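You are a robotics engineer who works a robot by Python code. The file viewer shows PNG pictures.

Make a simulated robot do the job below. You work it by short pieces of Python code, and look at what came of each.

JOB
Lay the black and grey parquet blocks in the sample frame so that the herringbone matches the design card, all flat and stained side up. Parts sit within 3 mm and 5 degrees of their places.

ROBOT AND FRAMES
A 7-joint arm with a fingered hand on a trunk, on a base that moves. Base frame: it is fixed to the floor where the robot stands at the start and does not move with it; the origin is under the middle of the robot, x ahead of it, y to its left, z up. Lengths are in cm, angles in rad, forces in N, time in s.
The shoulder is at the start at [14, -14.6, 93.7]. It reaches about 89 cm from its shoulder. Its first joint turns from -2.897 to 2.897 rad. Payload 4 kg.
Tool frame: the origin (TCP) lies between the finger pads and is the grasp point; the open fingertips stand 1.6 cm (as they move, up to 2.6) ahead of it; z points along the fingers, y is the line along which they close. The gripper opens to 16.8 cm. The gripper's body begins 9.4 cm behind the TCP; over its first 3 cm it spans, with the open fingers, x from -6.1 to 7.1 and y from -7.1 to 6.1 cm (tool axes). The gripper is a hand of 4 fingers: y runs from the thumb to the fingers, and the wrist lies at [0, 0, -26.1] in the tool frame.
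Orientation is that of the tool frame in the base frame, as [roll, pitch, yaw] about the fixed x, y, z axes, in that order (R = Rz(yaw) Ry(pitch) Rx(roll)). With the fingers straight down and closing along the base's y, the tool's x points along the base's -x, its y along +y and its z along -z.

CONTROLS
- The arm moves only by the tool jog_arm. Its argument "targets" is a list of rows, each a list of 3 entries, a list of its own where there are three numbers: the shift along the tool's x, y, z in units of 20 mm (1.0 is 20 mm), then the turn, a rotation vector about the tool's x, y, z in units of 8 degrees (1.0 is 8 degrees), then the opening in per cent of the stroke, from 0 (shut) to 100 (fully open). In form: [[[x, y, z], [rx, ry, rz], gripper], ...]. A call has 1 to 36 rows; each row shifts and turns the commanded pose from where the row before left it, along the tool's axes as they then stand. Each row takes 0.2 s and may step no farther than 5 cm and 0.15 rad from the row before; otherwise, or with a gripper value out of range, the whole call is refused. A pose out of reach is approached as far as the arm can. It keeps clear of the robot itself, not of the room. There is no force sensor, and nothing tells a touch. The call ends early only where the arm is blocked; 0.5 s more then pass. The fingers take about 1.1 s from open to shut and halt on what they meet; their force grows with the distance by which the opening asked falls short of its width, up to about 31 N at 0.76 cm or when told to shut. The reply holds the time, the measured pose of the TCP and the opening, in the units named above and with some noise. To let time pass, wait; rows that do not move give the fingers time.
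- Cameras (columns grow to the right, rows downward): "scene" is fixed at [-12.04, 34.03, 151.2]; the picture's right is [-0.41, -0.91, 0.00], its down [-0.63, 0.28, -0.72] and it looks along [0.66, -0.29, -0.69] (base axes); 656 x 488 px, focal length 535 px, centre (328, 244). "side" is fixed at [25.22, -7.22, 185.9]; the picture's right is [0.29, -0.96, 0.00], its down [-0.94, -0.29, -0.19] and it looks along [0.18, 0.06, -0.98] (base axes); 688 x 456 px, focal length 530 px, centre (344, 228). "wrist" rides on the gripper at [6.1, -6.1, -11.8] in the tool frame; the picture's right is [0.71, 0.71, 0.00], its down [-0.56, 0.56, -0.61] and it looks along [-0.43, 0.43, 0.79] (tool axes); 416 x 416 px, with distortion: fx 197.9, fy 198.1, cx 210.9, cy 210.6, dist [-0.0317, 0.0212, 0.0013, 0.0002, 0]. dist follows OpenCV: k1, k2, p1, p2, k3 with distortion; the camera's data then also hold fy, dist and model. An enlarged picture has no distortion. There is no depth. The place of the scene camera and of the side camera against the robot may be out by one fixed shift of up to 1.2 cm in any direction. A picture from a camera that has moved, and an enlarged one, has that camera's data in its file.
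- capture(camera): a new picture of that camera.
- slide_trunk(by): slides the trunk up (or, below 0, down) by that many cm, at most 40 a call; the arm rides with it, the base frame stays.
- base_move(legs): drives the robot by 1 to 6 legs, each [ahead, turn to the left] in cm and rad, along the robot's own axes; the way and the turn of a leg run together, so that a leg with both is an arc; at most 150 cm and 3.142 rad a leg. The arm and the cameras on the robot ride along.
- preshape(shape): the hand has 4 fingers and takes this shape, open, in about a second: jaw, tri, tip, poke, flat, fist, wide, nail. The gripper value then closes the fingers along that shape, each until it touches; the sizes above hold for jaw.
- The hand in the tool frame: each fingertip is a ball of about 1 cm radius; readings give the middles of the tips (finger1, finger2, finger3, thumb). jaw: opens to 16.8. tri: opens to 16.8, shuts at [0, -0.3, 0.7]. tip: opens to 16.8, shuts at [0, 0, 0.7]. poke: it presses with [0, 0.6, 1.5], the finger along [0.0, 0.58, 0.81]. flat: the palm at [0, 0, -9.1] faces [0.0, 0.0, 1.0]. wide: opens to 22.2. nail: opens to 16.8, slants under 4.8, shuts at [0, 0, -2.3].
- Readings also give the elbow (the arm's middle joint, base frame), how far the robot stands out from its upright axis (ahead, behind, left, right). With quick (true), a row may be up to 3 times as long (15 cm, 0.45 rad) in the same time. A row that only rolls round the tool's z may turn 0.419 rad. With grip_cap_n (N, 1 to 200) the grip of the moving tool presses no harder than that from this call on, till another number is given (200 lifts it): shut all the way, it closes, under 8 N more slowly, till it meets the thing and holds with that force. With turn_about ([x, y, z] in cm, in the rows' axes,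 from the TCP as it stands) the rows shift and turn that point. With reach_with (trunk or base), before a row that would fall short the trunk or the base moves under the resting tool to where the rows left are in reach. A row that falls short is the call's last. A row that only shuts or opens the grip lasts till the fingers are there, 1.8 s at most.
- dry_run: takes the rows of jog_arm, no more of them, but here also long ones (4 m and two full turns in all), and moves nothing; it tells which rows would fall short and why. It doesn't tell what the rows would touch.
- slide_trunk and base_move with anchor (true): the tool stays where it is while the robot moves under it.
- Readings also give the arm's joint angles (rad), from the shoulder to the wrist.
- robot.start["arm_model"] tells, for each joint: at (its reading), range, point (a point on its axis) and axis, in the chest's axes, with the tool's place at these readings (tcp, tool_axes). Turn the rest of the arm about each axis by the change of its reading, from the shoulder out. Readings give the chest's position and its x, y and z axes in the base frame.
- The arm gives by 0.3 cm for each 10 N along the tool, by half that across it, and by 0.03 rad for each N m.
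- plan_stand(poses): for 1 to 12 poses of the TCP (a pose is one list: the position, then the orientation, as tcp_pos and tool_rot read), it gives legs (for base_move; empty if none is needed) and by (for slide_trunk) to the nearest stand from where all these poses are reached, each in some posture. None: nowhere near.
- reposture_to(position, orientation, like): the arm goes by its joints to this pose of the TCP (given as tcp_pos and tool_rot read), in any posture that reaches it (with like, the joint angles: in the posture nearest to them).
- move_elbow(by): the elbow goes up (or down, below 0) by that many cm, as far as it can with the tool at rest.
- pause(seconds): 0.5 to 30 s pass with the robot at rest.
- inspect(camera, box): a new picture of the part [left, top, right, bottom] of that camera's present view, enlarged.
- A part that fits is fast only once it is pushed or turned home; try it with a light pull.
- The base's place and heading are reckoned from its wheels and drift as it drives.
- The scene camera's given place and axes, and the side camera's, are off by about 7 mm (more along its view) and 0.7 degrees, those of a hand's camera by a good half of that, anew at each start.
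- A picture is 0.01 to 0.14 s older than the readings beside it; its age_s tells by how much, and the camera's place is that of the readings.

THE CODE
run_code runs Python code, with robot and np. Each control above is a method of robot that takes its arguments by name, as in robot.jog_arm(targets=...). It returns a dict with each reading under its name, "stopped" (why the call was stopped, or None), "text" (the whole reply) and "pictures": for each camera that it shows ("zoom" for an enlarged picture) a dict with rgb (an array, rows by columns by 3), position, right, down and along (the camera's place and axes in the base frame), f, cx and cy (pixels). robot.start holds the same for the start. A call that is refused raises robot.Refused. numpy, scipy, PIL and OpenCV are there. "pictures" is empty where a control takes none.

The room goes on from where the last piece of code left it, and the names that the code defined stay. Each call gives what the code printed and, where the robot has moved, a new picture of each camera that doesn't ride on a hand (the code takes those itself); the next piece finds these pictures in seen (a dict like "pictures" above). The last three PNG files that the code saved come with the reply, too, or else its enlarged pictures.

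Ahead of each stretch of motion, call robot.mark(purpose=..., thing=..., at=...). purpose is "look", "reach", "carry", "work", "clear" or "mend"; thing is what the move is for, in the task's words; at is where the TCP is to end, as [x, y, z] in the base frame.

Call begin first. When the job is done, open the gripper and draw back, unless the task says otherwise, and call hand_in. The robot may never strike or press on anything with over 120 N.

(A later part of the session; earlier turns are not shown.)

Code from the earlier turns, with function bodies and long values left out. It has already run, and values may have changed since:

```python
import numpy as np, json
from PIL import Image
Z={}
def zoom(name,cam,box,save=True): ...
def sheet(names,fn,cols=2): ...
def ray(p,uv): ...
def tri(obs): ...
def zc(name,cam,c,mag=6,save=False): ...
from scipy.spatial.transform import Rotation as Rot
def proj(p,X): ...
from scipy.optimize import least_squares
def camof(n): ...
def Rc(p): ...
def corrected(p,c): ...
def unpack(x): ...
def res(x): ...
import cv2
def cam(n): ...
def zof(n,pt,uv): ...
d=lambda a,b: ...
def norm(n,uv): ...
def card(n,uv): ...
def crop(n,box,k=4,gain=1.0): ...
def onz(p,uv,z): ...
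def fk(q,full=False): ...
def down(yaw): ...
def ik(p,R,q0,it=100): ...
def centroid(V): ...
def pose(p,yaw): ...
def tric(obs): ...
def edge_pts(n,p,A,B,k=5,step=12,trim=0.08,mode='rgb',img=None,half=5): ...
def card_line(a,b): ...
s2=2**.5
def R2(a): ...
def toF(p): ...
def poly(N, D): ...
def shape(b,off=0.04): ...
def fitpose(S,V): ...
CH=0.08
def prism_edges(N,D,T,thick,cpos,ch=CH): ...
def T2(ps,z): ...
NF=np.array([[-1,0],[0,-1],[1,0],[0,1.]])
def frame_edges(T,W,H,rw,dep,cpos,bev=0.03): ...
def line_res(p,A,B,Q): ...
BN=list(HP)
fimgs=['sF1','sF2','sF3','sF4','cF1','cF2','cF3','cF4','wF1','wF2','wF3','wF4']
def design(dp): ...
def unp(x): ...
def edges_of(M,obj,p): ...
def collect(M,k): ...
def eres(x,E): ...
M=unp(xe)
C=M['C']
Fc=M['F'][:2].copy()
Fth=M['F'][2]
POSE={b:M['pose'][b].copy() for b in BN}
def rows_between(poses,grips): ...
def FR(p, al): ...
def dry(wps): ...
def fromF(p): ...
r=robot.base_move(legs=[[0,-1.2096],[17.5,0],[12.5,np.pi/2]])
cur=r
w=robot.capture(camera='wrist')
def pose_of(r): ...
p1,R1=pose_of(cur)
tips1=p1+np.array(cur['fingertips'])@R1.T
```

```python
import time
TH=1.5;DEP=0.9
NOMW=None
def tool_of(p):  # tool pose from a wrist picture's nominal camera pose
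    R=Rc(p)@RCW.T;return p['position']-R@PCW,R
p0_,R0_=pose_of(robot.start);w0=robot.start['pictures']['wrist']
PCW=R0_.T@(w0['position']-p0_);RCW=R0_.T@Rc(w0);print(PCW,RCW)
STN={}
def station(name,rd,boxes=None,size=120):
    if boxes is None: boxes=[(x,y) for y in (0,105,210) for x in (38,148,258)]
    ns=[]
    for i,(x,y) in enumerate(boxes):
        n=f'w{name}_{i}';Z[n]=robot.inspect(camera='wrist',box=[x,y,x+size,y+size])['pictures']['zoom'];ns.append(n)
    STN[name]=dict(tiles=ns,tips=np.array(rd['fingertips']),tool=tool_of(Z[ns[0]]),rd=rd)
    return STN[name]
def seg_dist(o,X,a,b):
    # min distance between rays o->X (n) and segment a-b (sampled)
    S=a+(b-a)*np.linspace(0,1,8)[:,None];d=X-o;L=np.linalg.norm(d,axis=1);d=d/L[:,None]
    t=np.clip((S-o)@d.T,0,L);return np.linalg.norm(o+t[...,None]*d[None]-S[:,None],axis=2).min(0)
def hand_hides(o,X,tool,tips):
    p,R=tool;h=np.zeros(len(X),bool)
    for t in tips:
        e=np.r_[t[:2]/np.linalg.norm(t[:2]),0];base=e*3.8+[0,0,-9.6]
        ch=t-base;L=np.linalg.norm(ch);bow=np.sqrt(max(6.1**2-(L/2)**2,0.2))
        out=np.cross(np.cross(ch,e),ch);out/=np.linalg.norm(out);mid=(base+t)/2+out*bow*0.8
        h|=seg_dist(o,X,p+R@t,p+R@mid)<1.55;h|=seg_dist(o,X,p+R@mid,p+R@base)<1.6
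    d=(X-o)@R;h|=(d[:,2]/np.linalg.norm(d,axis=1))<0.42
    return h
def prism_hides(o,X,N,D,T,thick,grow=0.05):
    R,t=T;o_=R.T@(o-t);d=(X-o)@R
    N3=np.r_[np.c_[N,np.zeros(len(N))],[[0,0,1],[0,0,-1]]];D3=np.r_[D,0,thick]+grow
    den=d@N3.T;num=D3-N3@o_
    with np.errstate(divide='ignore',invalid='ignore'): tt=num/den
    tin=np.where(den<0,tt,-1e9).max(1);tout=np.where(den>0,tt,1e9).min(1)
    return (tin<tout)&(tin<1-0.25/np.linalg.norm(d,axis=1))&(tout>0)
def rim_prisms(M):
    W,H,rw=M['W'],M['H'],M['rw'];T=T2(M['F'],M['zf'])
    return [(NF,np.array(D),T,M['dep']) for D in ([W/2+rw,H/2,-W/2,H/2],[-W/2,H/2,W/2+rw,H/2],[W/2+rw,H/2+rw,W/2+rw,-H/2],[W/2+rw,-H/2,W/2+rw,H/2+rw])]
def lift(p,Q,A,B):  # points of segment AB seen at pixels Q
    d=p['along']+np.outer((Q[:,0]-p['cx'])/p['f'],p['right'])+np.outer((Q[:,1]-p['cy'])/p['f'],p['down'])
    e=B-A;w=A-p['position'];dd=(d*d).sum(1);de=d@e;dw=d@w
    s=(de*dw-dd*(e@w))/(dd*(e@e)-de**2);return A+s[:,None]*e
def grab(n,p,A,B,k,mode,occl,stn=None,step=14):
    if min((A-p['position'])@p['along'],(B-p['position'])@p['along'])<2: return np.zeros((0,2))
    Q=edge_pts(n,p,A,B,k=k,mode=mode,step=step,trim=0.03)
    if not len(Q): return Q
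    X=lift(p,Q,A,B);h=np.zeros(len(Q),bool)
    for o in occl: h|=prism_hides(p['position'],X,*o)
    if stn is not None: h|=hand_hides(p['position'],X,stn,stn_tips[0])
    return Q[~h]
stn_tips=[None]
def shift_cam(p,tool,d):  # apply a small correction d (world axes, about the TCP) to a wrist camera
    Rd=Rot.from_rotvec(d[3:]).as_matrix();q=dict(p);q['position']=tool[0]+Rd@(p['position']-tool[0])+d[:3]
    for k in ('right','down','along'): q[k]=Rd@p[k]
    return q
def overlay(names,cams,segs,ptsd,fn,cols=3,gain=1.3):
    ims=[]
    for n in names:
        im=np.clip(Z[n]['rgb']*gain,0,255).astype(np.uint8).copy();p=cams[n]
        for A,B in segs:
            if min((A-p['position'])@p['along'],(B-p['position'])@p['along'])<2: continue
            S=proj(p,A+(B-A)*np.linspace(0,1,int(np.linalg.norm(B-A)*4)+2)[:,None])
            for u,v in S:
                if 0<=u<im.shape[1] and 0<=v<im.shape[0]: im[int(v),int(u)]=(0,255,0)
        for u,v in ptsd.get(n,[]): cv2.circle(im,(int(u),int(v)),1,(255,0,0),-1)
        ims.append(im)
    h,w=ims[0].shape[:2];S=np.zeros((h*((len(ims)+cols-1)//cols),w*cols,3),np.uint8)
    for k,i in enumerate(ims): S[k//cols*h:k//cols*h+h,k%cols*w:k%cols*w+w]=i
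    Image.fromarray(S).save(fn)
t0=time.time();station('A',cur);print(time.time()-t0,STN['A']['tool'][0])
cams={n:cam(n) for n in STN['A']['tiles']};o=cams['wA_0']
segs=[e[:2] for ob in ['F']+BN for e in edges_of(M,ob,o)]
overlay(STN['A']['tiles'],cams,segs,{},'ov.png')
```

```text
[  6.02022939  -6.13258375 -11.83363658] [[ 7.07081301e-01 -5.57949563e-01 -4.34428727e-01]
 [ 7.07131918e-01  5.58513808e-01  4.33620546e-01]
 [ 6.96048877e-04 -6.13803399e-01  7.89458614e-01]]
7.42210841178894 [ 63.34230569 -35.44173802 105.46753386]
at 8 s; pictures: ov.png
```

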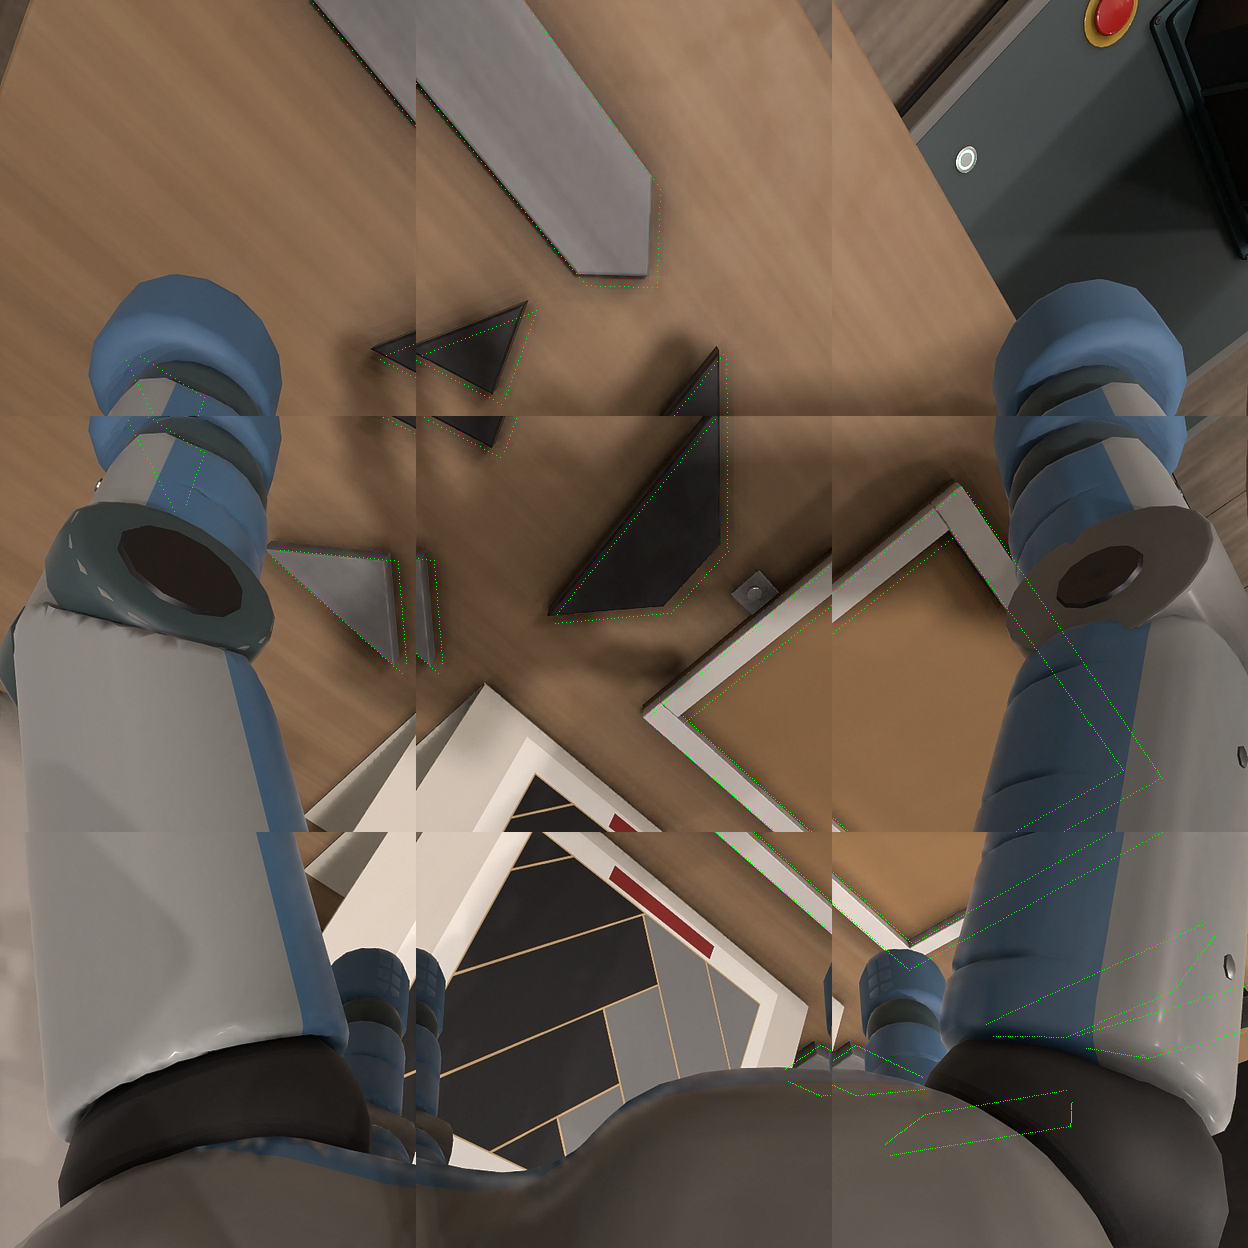

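```python
PCW=np.array([6.08,-6.08,-11.82])
a_=np.array([-0.434,0.434,0.7894]);a_/=np.linalg.norm(a_);r_=np.array([1,1,0])/s2;RCW=np.stack([r_,np.cross(a_,r_),a_],1)
STN['A']['tool']=tool_of(Z['wA_0'])
STN['0']=dict(tiles=['wF1','wF2','wF3','wF4'],tips=np.array(robot.start['fingertips']),tool=tool_of(Z['wF1']))
def poly(N,D):
    a=np.roll(N,1,0);da=np.roll(D,1);det=a[:,0]*N[:,1]-a[:,1]*N[:,0]
    return np.stack([(da*N[:,1]-D*a[:,1])/det,(a[:,0]*D-N[:,0]*da)/det],1)
# parameter store
PR={'side':C['side'].copy(),'scene':C['scene'].copy(),'wrist':C['wrist'].copy(),'z':np.array([M['zb'],M['th'],M['zf'],M['dep']]),
    'F':np.r_[M['F'],M['W'],M['H'],M['rw']],'dp':M['dp'].copy(),'st0':np.zeros(6),'stA':np.zeros(6)}
for b in BN: PR[b]=POSE[b].copy()
def stn_of(n):
    for k,v in STN.items():
        if n in v['tiles']: return k
def pcam(P_,n):
    c=camof(n);p=corrected(Z[n],P_[c])
    if c=='wrist': k=stn_of(n);p=shift_cam(p,STN[k]['tool'],P_['st'+k])
    return p
def Mof(P_): return dict(F=P_['F'][:3],W=P_['F'][3],H=P_['F'][4],rw=P_['F'][5],zf=P_['z'][2],dep=P_['z'][3])
def oedges(P_,obj,cpos,HBc=None):
    if obj=='F':
        m=Mof(P_);return frame_edges(T2(m['F'],m['zf']),m['W'],m['H'],m['rw'],m['dep'],cpos)
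    H=(HBc or design(P_['dp']))[obj]
    return prism_edges(*H,T2(P_[obj],P_['z'][0]),P_['z'][1],cpos)
def collect_items(P_,its,k):
    HBc=design(P_['dp']);E=[]
    for obj,ns in its:
        for n in ns:
            p=pcam(P_,n);L=[];st=None
            if camof(n)=='wrist': st=STN[stn_of(n)]['tool'];stn_tips[0]=STN[stn_of(n)]['tips']
            for j,(A,B,kind,i) in enumerate(oedges(P_,obj,p['position'],HBc)):
                Q=grab(n,p,A,B,k,'chroma' if (obj[0]=='G' or kind.endswith('bot')) else 'rgb',[],st)
                if len(Q): L.append((j,Q,1.0 if kind=='far' or kind.endswith('top') else (5 if obj[0]!='G' else 2)))
            if L: E.append((obj,n,L))
    return E
tipobs=[('c_h1',(556,386),0),('c_h1',(149,388),1),('c_h1',(75,219),2),('c_h1',(446,217),3),('s_h1',(425,405),0),('s_h1',(216,242),1),('s_h1',(366,63),2)]
def blocks_of(E):
    Bk=[]
    for obj,n,L in E:
        deps=[camof(n),'z',obj]+(['dp'] if obj!='F' else [])+(['st'+stn_of(n)] if camof(n)=='wrist' else [])
        def f(P_,obj=obj,n=n,L=L):
            p=pcam(P_,n);ed=oedges(P_,obj,p['position'])
            return np.concatenate([line_res(p,ed[j][0],ed[j][1],Q)/sg for j,Q,sg in L])/0.6
        Bk.append((deps,f,True))
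    pA,RA=STN['A']['tool'];tA=pA+STN['A']['tips']@RA.T
    Bk.append((['side','scene'],lambda P_:np.concatenate([(proj(pcam(P_,n),tA[i])[0]-uv)/3 for n,uv,i in tipobs]),False))
    for c in ('side','scene'): Bk.append(([c],lambda P_,c=c:P_[c]/np.r_[[1.1]*3,[.011]*3],False))
    Bk.append((['wrist'],lambda P_:P_['wrist']/np.r_[[.3]*3,[.005]*3],False))
    Bk.append((['dp'],lambda P_:np.r_[P_['dp'][1:3]/P_['dp'][0]*5.505-[.152,2.963]]/.03,False))
    for k in STN:
        if 'st'+k in PR:
            sg=np.array([.8,.8,.05,.001,.001,.01]) if k=='0' else np.r_[[.04]*3,[.001]*3]
            Bk.append((['st'+k],lambda P_,k=k,sg=sg:P_['st'+k]/sg,False))
    return Bk
def solve(P_,Bk,free,it=6,c=1.0):
    idx={};n=0
    for k in free: idx[k]=n;n+=len(P_[k])
    for _ in range(it):
        Hs=np.eye(n)*1e-6;g=np.zeros(n);tot=0
        for deps,f,rob in Bk:
            dd=[d for d in dict.fromkeys(deps) if d in idx]
            if not dd: continue
            r=f(P_);w=1/(1+(r/c)**2) if rob else np.ones(len(r));cols=[];J=[]
            for d in dd:
                for i in range(len(P_[d])):
                    o=P_[d][i];P_[d][i]=o+1e-5;J.append((f(P_)-r)/1e-5);P_[d][i]=o;cols.append(idx[d]+i)
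            J=np.array(J).T;Hs[np.ix_(cols,cols)]+=J.T@(J*w[:,None]);g[cols]+=J.T@(w*r)
        dx=-np.linalg.solve(Hs,g)
        for k in free: P_[k]+=dx[idx[k]:idx[k]+len(P_[k])]
        if np.abs(dx).max()<1e-3: break
    sd=np.sqrt(np.diag(np.linalg.inv(Hs)));return {k:sd[idx[k]:idx[k]+len(P_[k])] for k in free}
its0=[('F',fimgs)]+[(b,['sk'+b,'ck'+b]) for b in BN]+[('B3',['wF4'])]
E0=collect_items(PR,its0,3)
itsA=[(o,STN['A']['tiles']) for o in ['F','G4','B4','B3','G1']]
t0=time.time()
for k,c in ((14,8),(6,3)):
    EA=collect_items(PR,itsA,k);Bk=blocks_of(EA)[:len(EA)];solve(PR,Bk+[(['stA'],lambda P_:P_['stA']/np.array([1,1,1,.005,.005,.01]),False)],['stA'],c=c)
print(PR['stA'],time.time()-t0)
EA=collect_items(PR,itsA,3)
sd=solve(PR,blocks_of(E0+EA),list(PR),it=2,c=20);sd=solve(PR,blocks_of(E0+EA),list(PR),it=3)
for k in PR: print(k,PR[k].round(4),sd[k].round(3))
print(time.time()-t0)
```

```text
[-0.65600113  0.3868546  -0.1314242   0.00832588 -0.01287746  0.00268916] 1.2623100280761719
side [ 1.0313 -0.0192  2.0401  0.0069 -0.0106  0.005 ] [0.198 0.16  0.375 0.001 0.001 0.003]
scene [0.6536 0.1484 2.1144 0.0049 0.01   0.0066] [0.341 0.175 0.452 0.    0.002 0.002]
wrist [ 0.1367 -0.0855 -0.1662 -0.001   0.0006 -0.0018] [0.131 0.101 0.091 0.001 0.002 0.003]
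z [75.8026  1.4907 75.7807  0.9341] [0.183 0.015 0.183 0.015]
F [54.0225 -9.0905 -1.2116 26.1692 19.2488  1.7692] [0.123 0.129 0.003 0.125 0.092 0.01 ]
dp [ 5.4663  0.1651  2.9541 26.2091 19.2408  0.027 ] [0.027 0.008 0.018 0.129 0.099 0.005]
st0 [ 3.993e-01 -6.001e-01 -2.280e-02  5.000e-04  1.100e-03 -3.000e-03] [0.124 0.107 0.037 0.001 0.001 0.001]
stA [-0.0049 -0.0007  0.016  -0.     -0.0013  0.0001] [0.04  0.04  0.034 0.001 0.001 0.001]
G1 [ 81.2087 -34.1706  -0.517 ] [0.205 0.106 0.003]
G2 [43.124  21.0892 -2.0197] [0.211 0.226 0.003]
G4 [ 63.5285 -49.6432  -0.4404] [0.118 0.147 0.003]
G3 [67.135  25.07   -0.2498] [0.223 0.239 0.003]
B4 [ 70.3115 -41.1901   3.0361] [0.125 0.089 0.004]
B2 [36.1647 29.7077 -0.6708] [0.261 0.302 0.003]
B1 [57.0137 40.5794 -0.8771] [0.261 0.369 0.003]
B3 [ 64.2442 -30.1515   2.8133] [0.118 0.094 0.003]
B5 [ 86.1707 -45.5986  -2.6332] [0.236 0.15  0.006]
4.74157977104187
at 8 s; pictures: none, as the robot has not moved
```

```python
def Fpose(): return PR['F'][:2],PR['F'][2]
def toF(p): c,th=Fpose();p=np.array(p,float);q=p.copy();q[...,:2]=(p[...,:2]-c)@R2(th);return q
def fromF(p): c,th=Fpose();p=np.array(p,float);q=p.copy();q[...,:2]=p[...,:2]@R2(th).T+c;return q
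def Ral(al): return down(Fpose()[1]+np.radians(al)-np.pi/2)   # tool y along frame direction al
def alof(R): return (np.degrees(np.arctan2(R[1,1],R[0,1])-Fpose()[1]))%360
CMD=[STN['A']['tool'][0].copy(),down(np.arctan2(STN['A']['tool'][1][1,1],STN['A']['tool'][1][0,1])-np.pi/2)]
GR=[100.];LOG=[]
def pct(cm): return 100*cm/16.8
def path(pts,R1,g1=None,vmax=4.5,acc=1.3,rot_win=(0,1),g_win=(0,1),rnd=4.0,vend=0.6,start=None,g0=None):
    p0,R0_=start or CMD;g0=GR[0] if g0 is None else g0;g1=g0 if g1 is None else g1
    W=[np.array(p0,float)]+[np.array(p,float) for p in pts];D=[W[0]]
    for i in range(1,len(W)-1):
        a,b,c=W[i-1],W[i],W[i+1];la,lc=np.linalg.norm(b-a),np.linalg.norm(c-b)
        s0=b+(a-b)/la*min(rnd,la*.5);s1=b+(c-b)/lc*min(rnd,lc*.5)
        for t in np.linspace(0,1,12): D.append((1-t)**2*s0+2*t*(1-t)*b+t*t*s1)
    D.append(W[-1]);D=np.array(D);S=np.r_[0,np.cumsum(np.linalg.norm(np.diff(D,axis=0),axis=1)+1e-9)];L=S[-1]
    rv=Rot.from_matrix(R1@R0_.T).as_rotvec();ang=np.linalg.norm(rv)
    for n in range(1,80):
        i=np.arange(n);v=np.minimum(np.minimum(acc*(i+.7),vend+acc*(n-1-i)),vmax)
        if v.sum()<L: continue
        f=np.r_[0,np.cumsum(v)]/v.sum();t=np.arange(n+1)/n
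        fr=np.clip((t-rot_win[0])/(rot_win[1]-rot_win[0]),0,1)
        if ang*np.diff(fr).max()<=0.145: break
    fg=np.clip((t-g_win[0])/(g_win[1]-g_win[0]),0,1)
    poses=[(np.array([np.interp(x*L,S,D[:,k]) for k in range(3)]),Rot.from_rotvec(rv*y).as_matrix()@R0_) for x,y in zip(f,fr)]
    return poses,list(g0+(g1-g0)*fg[1:])
def run(poses,gs,check=True,**kw):
    global cur
    rows=rows_between(poses,gs)
    if check:
        d=robot.dry_run(targets=rows[:36])
        if 'every row is in reach' not in d['text']: print(d['text']);raise RuntimeError('dry run')
    for k in range(0,len(rows),36):
        cur=robot.jog_arm(targets=rows[k:k+36],**kw)
        if cur['stopped']: print('STOPPED',cur['text']);raise RuntimeError('stopped')
    CMD[0],CMD[1]=poses[-1][0].copy(),poses[-1][1].copy();GR[0]=gs[-1];LOG.append((CMD[0].copy(),CMD[1].copy(),cur))
    p,R=pose_of(cur)
    print(len(rows),'rows t',cur['time'],'cmdF',toF(CMD[0]).round(2),'al',round(alof(CMD[1]),2),'err',(p-CMD[0]).round(2),Rot.from_matrix(R@CMD[1].T).as_rotvec().round(4),'open',cur['opening'],'\n tips',cur['fingertips'],'\n q',cur['joint angles'],'trunk',cur['trunk travel left (down, up)'])
    return cur
def go(pts,R1,g1=None,jog={},check=True,**kw): return run(*path(pts,R1,g1,**kw),check=check,**jog)
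RHO=0.95
def tri_grasp(b):
    N,D=design(PR['dp'])[b];V=poly(N,D);L=np.linalg.norm(np.roll(V,-1,0)-V,axis=1);i=L.argmax()
    h=L[i]/2;mid=(V[i]+V[(i+1)%3])/2;dh=(h+0.414*RHO)/2
    return mid-N[i]*dh,dh+RHO
def grasp_pose(b,g,al_place):
    xy=PR[b][:2]+R2(PR[b][2])@g;return xy,al_place+np.degrees(PR[b][2]-Fpose()[1])
gG1,rG1=tri_grasp('G1');xy,al=grasp_pose('G1',gG1,135);print(gG1,rG1,toF(xy),al,alof(CMD[1]))
tgt=np.r_[xy,81.5]
robot.mark(purpose='reach',thing='grey corner block',at=np.r_[xy,76.6].round(1).tolist())
go([np.r_[xy,88],tgt],Ral(al),pct(2*(rG1+0.7-RHO)),g_win=(0,.6),rnd=8)
station('B',cur)
cams={n:corrected(Z[n],PR['wrist']) for n in STN['B']['tiles']};o=cams['wB_0']['position']
overlay(STN['B']['tiles'],cams,[e[:2] for ob in ['F']+BN for e in oedges(PR,ob,o)],{},'ov.png')
print(STN['B']['tool'][0]-CMD[0])
```

```text
[-0.63681574 -0.71266281] 3.7647248381855043 [33.00258862 15.68047468] 174.79977345953583 180.41880280415975
11 rows t 11.0 cmdF [33.   15.68 81.5 ] al 174.8 err [-0.    0.28 -0.12] [-0.0011  0.0018  0.0042] open 6.91 
 tips [[4.43, 0.01, 0.71], [0.0, 4.36, 0.68], [-4.34, 0.0, 0.73], [0.06, -4.47, 0.69]] 
 q [1.492, -0.984, 1.344, 0.229, -1.192, 1.573, -0.791] trunk [-50.0, 9.0]
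[ 0.07425887  0.1131961  -0.08330929]
at 11 s; pictures: scene, side, ov.png
```

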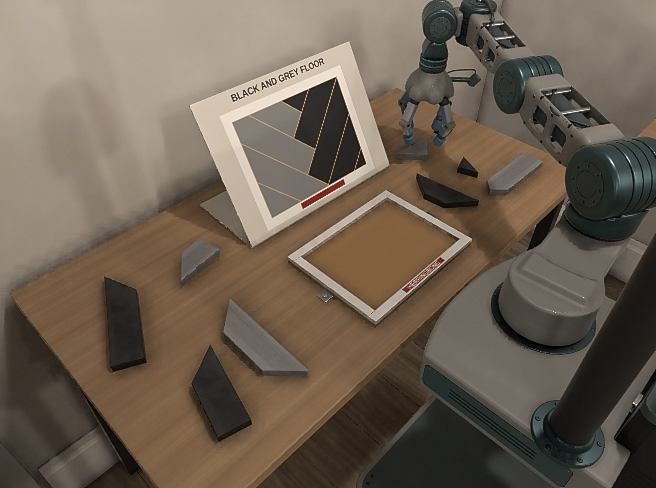

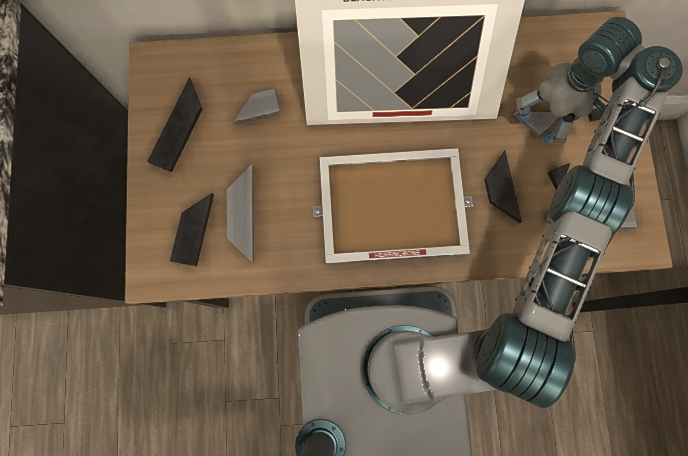

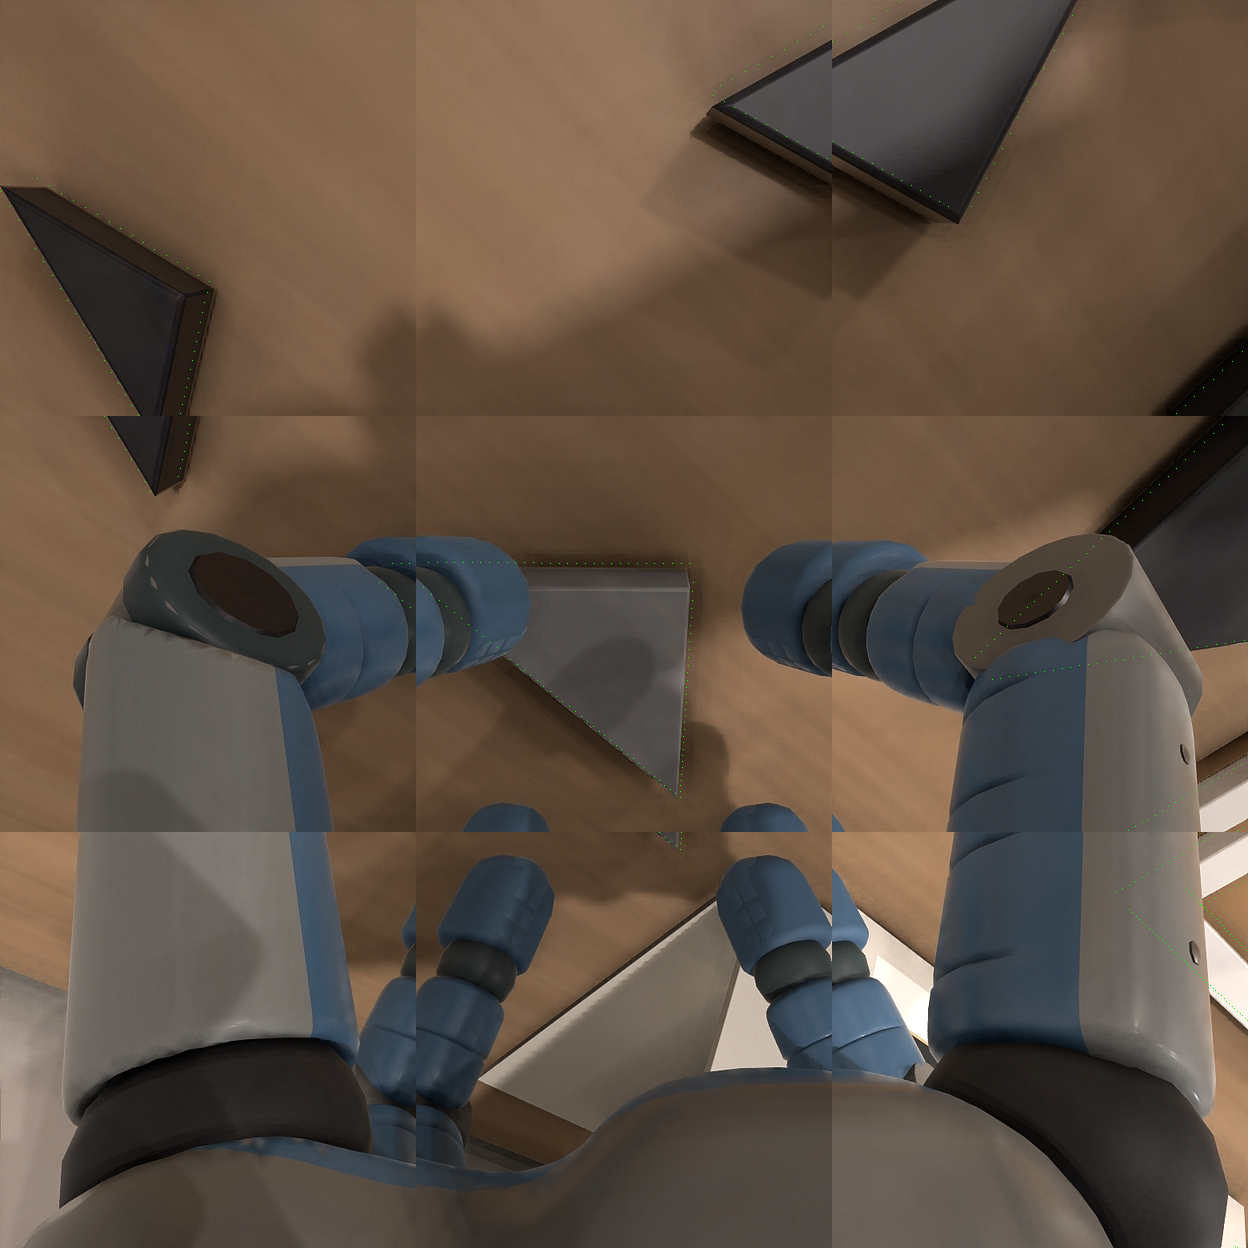

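```python
print([Z[n]['position'].tolist() for n in STN['B']['tiles'][:3]],robot.capture(camera='wrist')['pictures']['wrist']['position'])
PR['stB']=np.zeros(6)
itsB=[(o,STN['B']['tiles']) for o in ['B5','B4','G1']]
for k,c in ((14,8),(6,3)):
    EB=collect_items(PR,itsB,k);Bk=blocks_of(EB)[:len(EB)];solve(PR,Bk+[(['stB'],lambda P_:P_['stB']/np.array([1,1,1,.005,.005,.01]),False)],['stB'],c=c)
print(PR['stB'])
zc('wz1','wrist',(242,34),6);zc('wz2','wrist',(85,95),6);zc('wz3','wrist',(215,165),6);zc('wz4','wrist',(245,232),6)
sheet(['wz1','wz2','wz3','wz4'],'wz.png')
zc('c_hB','scene',(427,130),6,True);zc('s_hB','side',(545,115),6,True);
```

```text
[[76.17, -41.84, 93.25], [76.17, -41.84, 93.25], [76.17, -41.84, 93.25]] [ 76.17 -41.84  93.25]
[-0.11781935 -0.16691769  0.25638592 -0.00168444  0.00737444  0.00147295]
wz1 1177.0 17.6 1268.1 (416, 416, 3)
wz2 1170.2 964.7 903.7 (416, 416, 3)
wz3 1184.1 186.4 485.1 (416, 416, 3)
wz4 1186.9 5.3 76.1 (416, 416, 3)
c_hB 3220.2 -264.8 927.1 (488, 656, 3)
s_hB 3168.8 -861.5 904.0 (456, 688, 3)
at 11 s; pictures: wz.png, c_hB.png, s_hB.png
```

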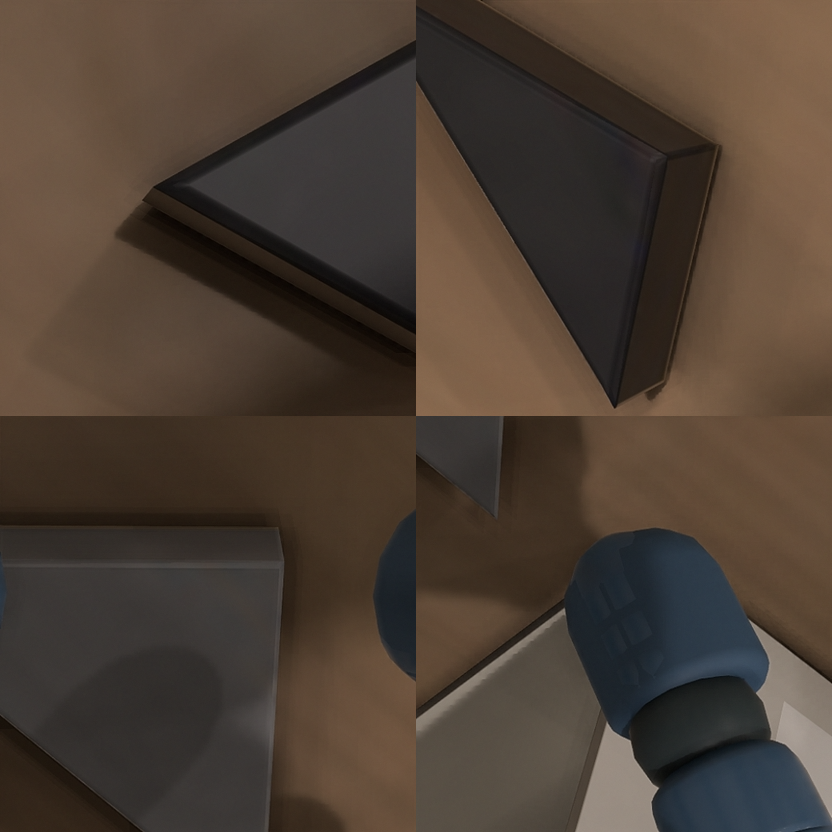

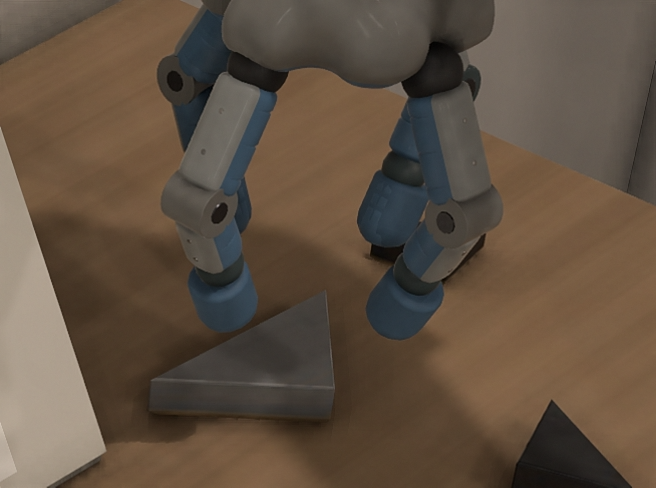

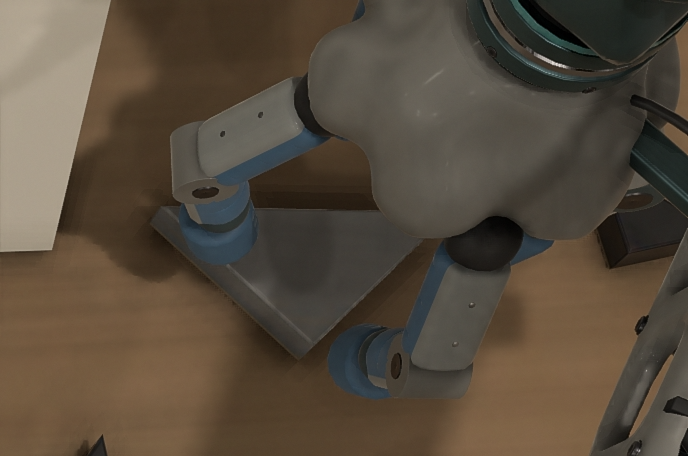

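```python
import copy
def oedges(P_,obj,cpos,HBc=None):
    if obj=='F':
        m=Mof(P_);return frame_edges(T2(m['F'],m['zf']),m['W'],m['H'],m['rw'],m['dep'],cpos,bev=BEV)
    H=(HBc or design(P_['dp']))[obj]
    return prism_edges(*H,T2(P_[obj],P_['z'][0]),P_['z'][1],cpos,ch=CH)
BEV=0.03
def priors():
    Bk=blocks_of([]);Bk=[b for b in Bk if not b[0][0].startswith('st')]
    for k in STN:
        if 'st'+k in PR:
            sg=np.array([.8,.8,.07,.0015,.0015,.01]) if k=='0' else np.r_[[.07]*3,[.0015]*3]
            Bk.append((['st'+k],lambda P_,k=k,sg=sg:P_['st'+k]/sg,False))
    return Bk
def eb(E): return blocks_of(E)[:len(E)]
EB=collect_items(PR,itsB,3)
base=copy.deepcopy(PR);outs={}
for CH in (0.0,0.04,0.08):
    P_=copy.deepcopy(base);Bk=eb(E0+EA+EB)
    solve(P_,Bk+priors(),list(P_),it=2,c=20);sd=solve(P_,Bk+priors(),list(P_),it=4)
    r=np.concatenate([f(P_) for _,f,_ in Bk]);outs[CH]=P_
    print(CH,np.log1p(r**2).sum().round(1),P_['dp'].round(3),P_['F'].round(3),P_['z'].round(3),sd['z'].round(3),P_['wrist'].round(4),P_['stB'].round(3))
```

```text
0.0 318.7 [ 5.509  0.162  2.987 26.429 19.393  0.03 ] [53.967 -8.956 -1.209 26.366 19.398  1.786] [75.46   1.435 75.508  0.935] [0.118 0.014 0.118 0.015] [ 0.0178 -0.1688 -0.3322 -0.0011  0.0018 -0.0037] [-0.011 -0.065  0.059 -0.     0.    -0.   ]
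0.04 313.0 [ 5.509  0.163  2.986 26.426 19.39   0.029] [53.962 -8.956 -1.209 26.37  19.398  1.784] [75.495  1.471 75.508  0.938] [0.118 0.014 0.118 0.015] [ 0.016  -0.176  -0.3325 -0.0012  0.002  -0.0036] [-0.012 -0.064  0.058 -0.     0.001 -0.   ]
0.08 310.0 [ 5.508  0.163  2.985 26.422 19.388  0.028] [53.958 -8.955 -1.209 26.374 19.399  1.782] [75.529  1.508 75.508  0.942] [0.118 0.013 0.118 0.015] [ 0.0135 -0.1836 -0.3331 -0.0013  0.0022 -0.0035] [-0.014 -0.064  0.058 -0.     0.001 -0.   ]
at 11 s; pictures: none, as the robot has not moved
```

```python
CH=0.06
PR=outs[0.08];solve(PR,eb(E0+EA+EB)+priors(),list(PR),it=3)
def actual(k):
    p,R=STN[k]['tool'];d=PR['st'+k];return p+d[:3],Rot.from_rotvec(d[3:]).as_matrix()@R
pa,Ra=actual('B');print(pa-CMD[0],Rot.from_matrix(Ra@CMD[1].T).as_rotvec())
OFF=pa-CMD[0];YOFF=Rot.from_matrix(Ra@CMD[1].T).as_rotvec()[2]
gG1,rG1=tri_grasp('G1');xy,al=grasp_pose('G1',gG1,135)
tgt=np.r_[xy,PR['z'][0]-0.15+0.7];print(tgt,al)
ps,gs=path([tgt-OFF],Ral(al-np.degrees(YOFF)),vmax=2,acc=.9,vend=.4)
ps.append(ps[-1]);gs.append(gs[-1]);ps.append(ps[-1]);gs.append(0)
run(ps,gs,grip_cap_n=8)
station('C',cur)
cams={n:corrected(Z[n],PR['wrist']) for n in STN['C']['tiles']};o=cams['wC_0']['position']
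overlay(STN['C']['tiles'],cams,[e[:2] for ob in BN for e in oedges(PR,ob,o)],{},'ov.png')
print(STN['C']['tool'][0]-CMD[0])
zc('c_hC','scene',(420,140),6,True);
```

```text
[ 0.04998032  0.05274985 -0.02852656] [-0.0010749   0.00222602  0.00286555]
[ 80.50687439 -34.47782012  76.04790108] 174.76856409432042
7 rows t 14.7 cmdF [33.3  15.75 76.08] al 174.6 err [0.12 0.41 0.01] [-0.0011  0.0018  0.0058] open 5.23 
 tips [[3.06, 0.02, 0.58], [0.01, 3.45, 0.62], [-3.72, 0.05, 0.66], [0.06, -3.33, 0.56]] 
 q [1.766, -1.422, 1.482, 0.237, 0.009, 1.422, -1.827] trunk [-50.0, 9.0]
[0.07463052 0.11177224 0.07028394]
c_hC 3220.2 -228.7 866.9 (488, 656, 3)
at 15 s; pictures: scene, side, ov.png, c_hC.png
```

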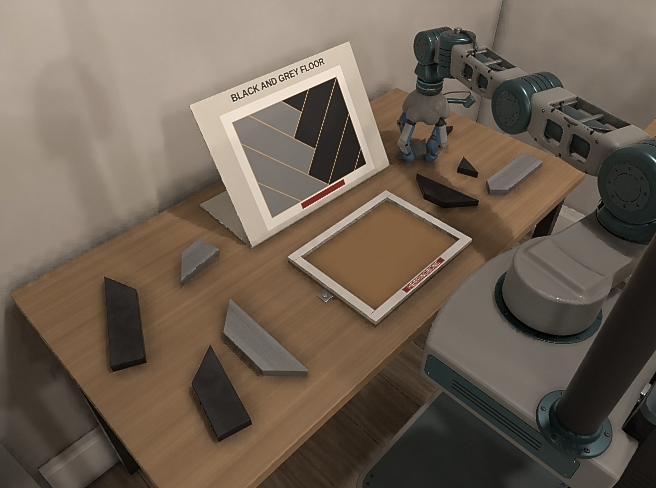

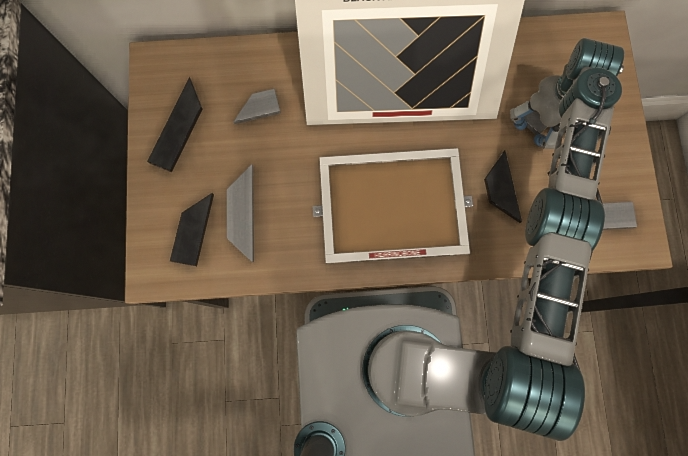

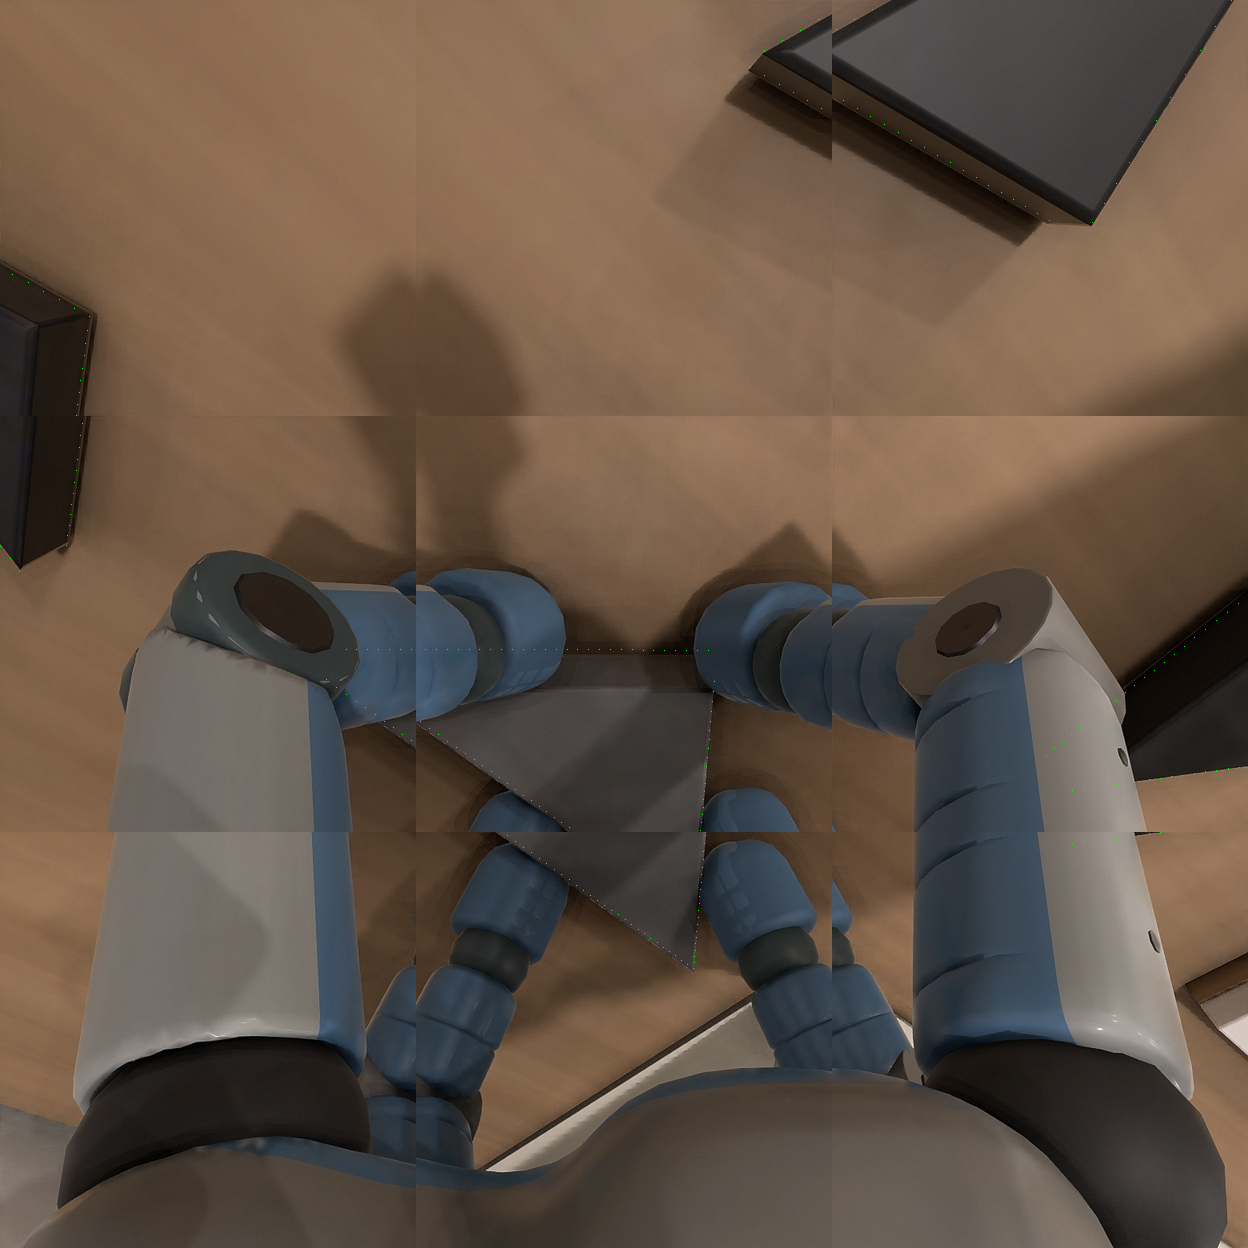

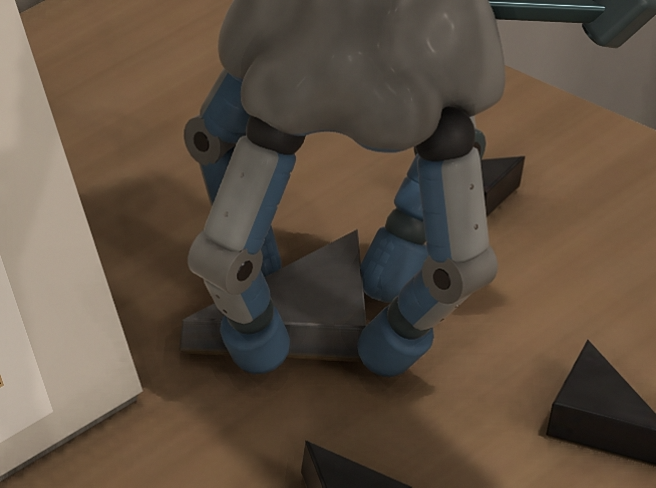

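```python
PR['stC']=np.zeros(6)
itsC=[(o,STN['C']['tiles']) for o in ['B5','B4']]
EC=collect_items(PR,itsC,5)
sd=solve(PR,eb(E0+EA+EB+EC)+priors(),list(PR),it=4);print(PR['z'],sd['z'],PR['wrist'],PR['stC'])
pa,Ra=actual('C');print(pa-CMD[0],pa)
tp=pa+STN['C']['tips']@Ra.T
def drawtips(n,p,tp,rad,k=1,gain=1.6):
    im=cv2.resize(np.clip(Z[n]['rgb']*gain,0,255).astype(np.uint8),None,fx=k,fy=k,interpolation=cv2.INTER_CUBIC)
    for t in tp:
        d=t-p['position'];L=np.linalg.norm(d);d/=L;a=np.cross(d,[0,0,1]);a/=np.linalg.norm(a);b=np.cross(d,a)
        for r_,col in rad:
            th=np.linspace(0,6.28,60)[:,None]
            for u,v in proj(p,t+r_*(a*np.cos(th)+b*np.sin(th)))*k: cv2.circle(im,(int(u),int(v)),1,col,-1)
    return im
ims=[]
for i,c in enumerate([(250,225),(175,232),(245,170),(172,165)]):
    z=zc('wq%d'%i,'wrist',c,6);p=shift_cam(corrected(z,PR['wrist']),STN['C']['tool'],PR['stC'])
    Z['tmp%d'%i]={'rgb':drawtips('wq%d'%i,p,tp,[(0.95,(255,255,0))])}
sheet(['tmp%d'%i for i in range(4)],'tips.png')
Image.fromarray(drawtips('c_hC',corrected(Z['c_hC'],PR['scene']),tp,[(0.95,(255,255,0))],2)[400:900,300:1000]).save('tips2.png')
```

```text
[75.47309195  1.49342911 75.47011978  0.94096092] [0.10570546 0.01360038 0.10572824 0.01479824] [-0.01523688 -0.18981909 -0.33312316 -0.00121918  0.0023186  -0.00383996] [-0.00897992 -0.0081396  -0.00136564 -0.0013141  -0.0011929   0.0005182 ]
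[0.0656506  0.10363263 0.0689183 ] [ 80.52254467 -34.42693734  76.14534593]
wq0 1186.9 -30.8 124.5 (416, 416, 3)
wq1 1186.9 427.3 76.4 (416, 416, 3)
wq2 1182.6 5.6 449.4 (416, 416, 3)
wq3 1179.8 438.8 484.9 (416, 416, 3)
at 15 s; pictures: tips.png, tips2.png
```

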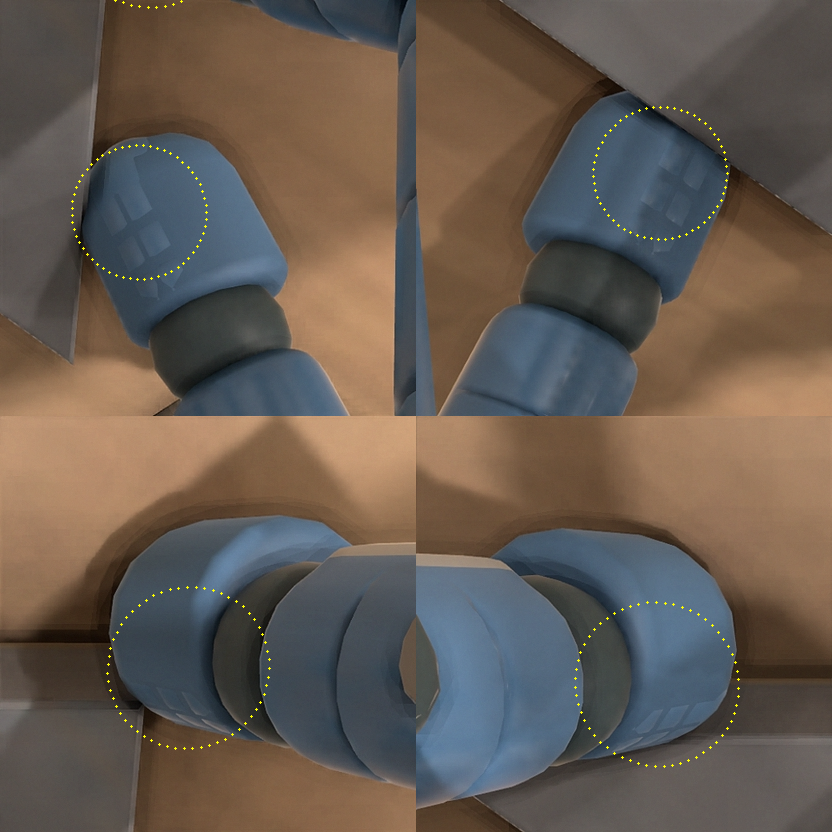

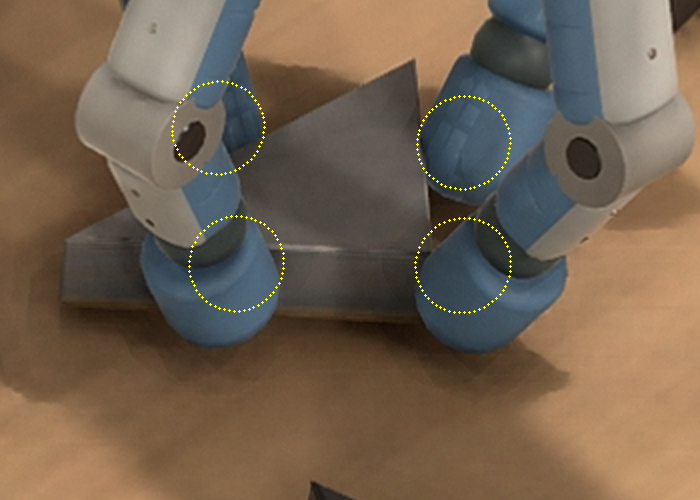

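```python
from scipy import ndimage as ndi
def bluemask(n):
    im=ndi.gaussian_filter(Z[n]['rgb'].astype(float),(0.8,0.8,0));return (im[...,2]-im[...,0])/(im.sum(2)+10)
def supports(n,p,tool,tip,span=80,angs=None):
    pa,Ra=tool;e=np.r_[tip[:2]/np.linalg.norm(tip[:2]),0]
    c=pa+Ra@(tip+e*0.45);ax=Ra@(-e*0.5+[0,0,0.866]);uv=proj(p,np.array([c,c+ax]))
    rad=1.3*p['f']/((c-p['position'])@p['along']);d0=np.arctan2(*(uv[1]-uv[0])[::-1])
    bm=bluemask(n);yy,xx=np.mgrid[:bm.shape[0],:bm.shape[1]]
    m=(bm>0.01)&(np.hypot(xx-uv[0,0],yy-uv[0,1])<rad*1.7);m=ndi.binary_opening(m,iterations=2)
    lab,_=ndi.label(m);l=lab[int(uv[0,1]),int(uv[0,0])]
    if l==0: return []
    pts=np.c_[xx[lab==l],yy[lab==l]]+0.5;out=[]
    for a in d0+np.radians(np.arange(-span,span+1,10)):
        d=np.array([np.cos(a),np.sin(a)]);i=(pts@d).argmax();s_=pts[i]@d+0.3
        if pts[i].min()<3 or pts[i,0]>bm.shape[1]-3 or pts[i,1]>bm.shape[0]-3: continue
        nrm=d[0]*p['right']+d[1]*p['down']-(s_-d@[p['cx'],p['cy']])/p['f']*p['along'];nrm/=np.linalg.norm(nrm)
        nt=Ra.T@nrm;h=nrm@(p['position']-pa)-nt@tip
        out.append((nt@e,nt@np.cross([0,0,1],e),nt[2],h))
    return out
def tipfit(S):
    S=np.array(S)
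    def f(x):
        a,b,phi,R,c=x;ax=np.array([-np.sin(phi),0,np.cos(phi)]);n=S[:,:3];na=n@ax
        return n@[a,0,b]+(R-c)*np.sqrt(1-na**2)+c+np.maximum(-na,0)*1.3-S[:,3]
    s=least_squares(f,[.4,0,.5,1.3,1.0],loss='soft_l1',f_scale=.02);a,b,phi,R,c=s.x
    print('fit',s.x.round(3),'rms',np.median(np.abs(s.fun)).round(3),'lowest below middle',round(b+(R-c)*np.sin(phi)+c,3),'at radial',round(a+(R-c)*np.cos(phi),2),'inner reach',round(-a+(R-c)*np.cos(phi)+c,3),'at z',round(b-(R-c)*np.sin(phi),2))
    return s
tB=actual('B');SB={}
for i,n in [(0,'wB_4'),(0,'wB_5'),(3,'wB_4'),(1,'wB_7'),(2,'wB_7')]:
    try: SB[(i,n)]=supports(n,pcam(PR,n),tB,STN['B']['tips'][i],span=90)
    except Exception as ex: print(i,n,ex)
for i,n in [(0,'c_hB'),(1,'c_hB'),(3,'c_hB'),(0,'s_hB'),(1,'s_hB')]: SB[(i,n)]=supports(n,pcam(PR,n),tB,STN['B']['tips'][i],span=90)
print({k:len(v) for k,v in SB.items()})
s=tipfit(sum([v for k,v in SB.items() if k[1][0]=='w'],[]))
s=tipfit(sum([v for k,v in SB.items() if k[1][0]!='w'],[]))
s=tipfit(sum(SB.values(),[]));k0=0
for k,v in SB.items(): print(k,s.fun[k0:k0+len(v)].round(2));k0+=len(v)
```

```text
{(0, 'wB_4'): 0, (0, 'wB_5'): 0, (3, 'wB_4'): 19, (1, 'wB_7'): 18, (2, 'wB_7'): 19, (0, 'c_hB'): 19, (1, 'c_hB'): 19, (3, 'c_hB'): 19, (0, 's_hB'): 19, (1, 's_hB'): 19}
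fit [0.303 0.272 0.399 1.234 1.024] rms 0.035 lowest below middle 1.378 at radial 0.5 inner reach 0.914 at z 0.19
fit [0.37  0.263 0.415 1.201 1.404] rms 0.092 lowest below middle 1.585 at radial 0.18 inner reach 0.848 at z 0.34
fit [0.353 0.275 0.4   1.22  1.171] rms 0.057 lowest below middle 1.466 at radial 0.4 inner reach 0.864 at z 0.26
(0, 'wB_4') []
(0, 'wB_5') []
(3, 'wB_4') [-0.01  0.02  0.01 -0.01 -0.01 -0.04 -0.06 -0.07 -0.07 -0.09 -0.08 -0.09
 -0.11 -0.11 -0.08 -0.06 -0.03 -0.09 -0.16]
(1, 'wB_7') [ 0.12  0.1   0.1   0.08  0.07  0.09  0.06  0.03  0.01  0.02  0.04  0.04
  0.   -0.02 -0.05 -0.08 -0.06 -0.08]
(2, 'wB_7') [ 0.03  0.05  0.05  0.04  0.05  0.06  0.07  0.08  0.04  0.01 -0.   -0.
  0.    0.01 -0.01 -0.01 -0.01 -0.02  0.  ]
(0, 'c_hB') [0.04 0.02 0.02 0.02 0.03 0.05 0.06 0.06 0.06 0.07 0.06 0.07 0.05 0.04
 0.05 0.05 0.05 0.04 0.12]
(1, 'c_hB') [-0.06  0.01 -0.   -0.02 -0.04 -0.06 -0.06 -0.05 -0.05 -0.05 -0.04 -0.04
 -0.06 -0.05 -0.04 -0.02  0.01  0.01  0.04]
(3, 'c_hB') [-0.95 -0.94 -0.91 -0.86 -0.82 -0.77 -0.68 -0.55 -0.38 -0.16 -0.01 -0.01
  0.    0.02 -0.01 -0.01  0.01  0.02  0.05]
(0, 's_hB') [0.81 0.88 0.95 1.01 1.08 1.14 1.18 1.17 1.15 1.09 1.   0.92 0.78 0.65
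 0.49 0.33 0.17 0.12 0.11]
(1, 's_hB') [-0.53 -0.44 -0.3  -0.04  0.01 -0.01 -0.03 -0.06 -0.07 -0.1  -0.11 -0.11
 -0.1  -0.12 -0.11 -0.11 -0.11 -0.09 -0.08]
at 15 s; pictures: none, as the robot has not moved
```

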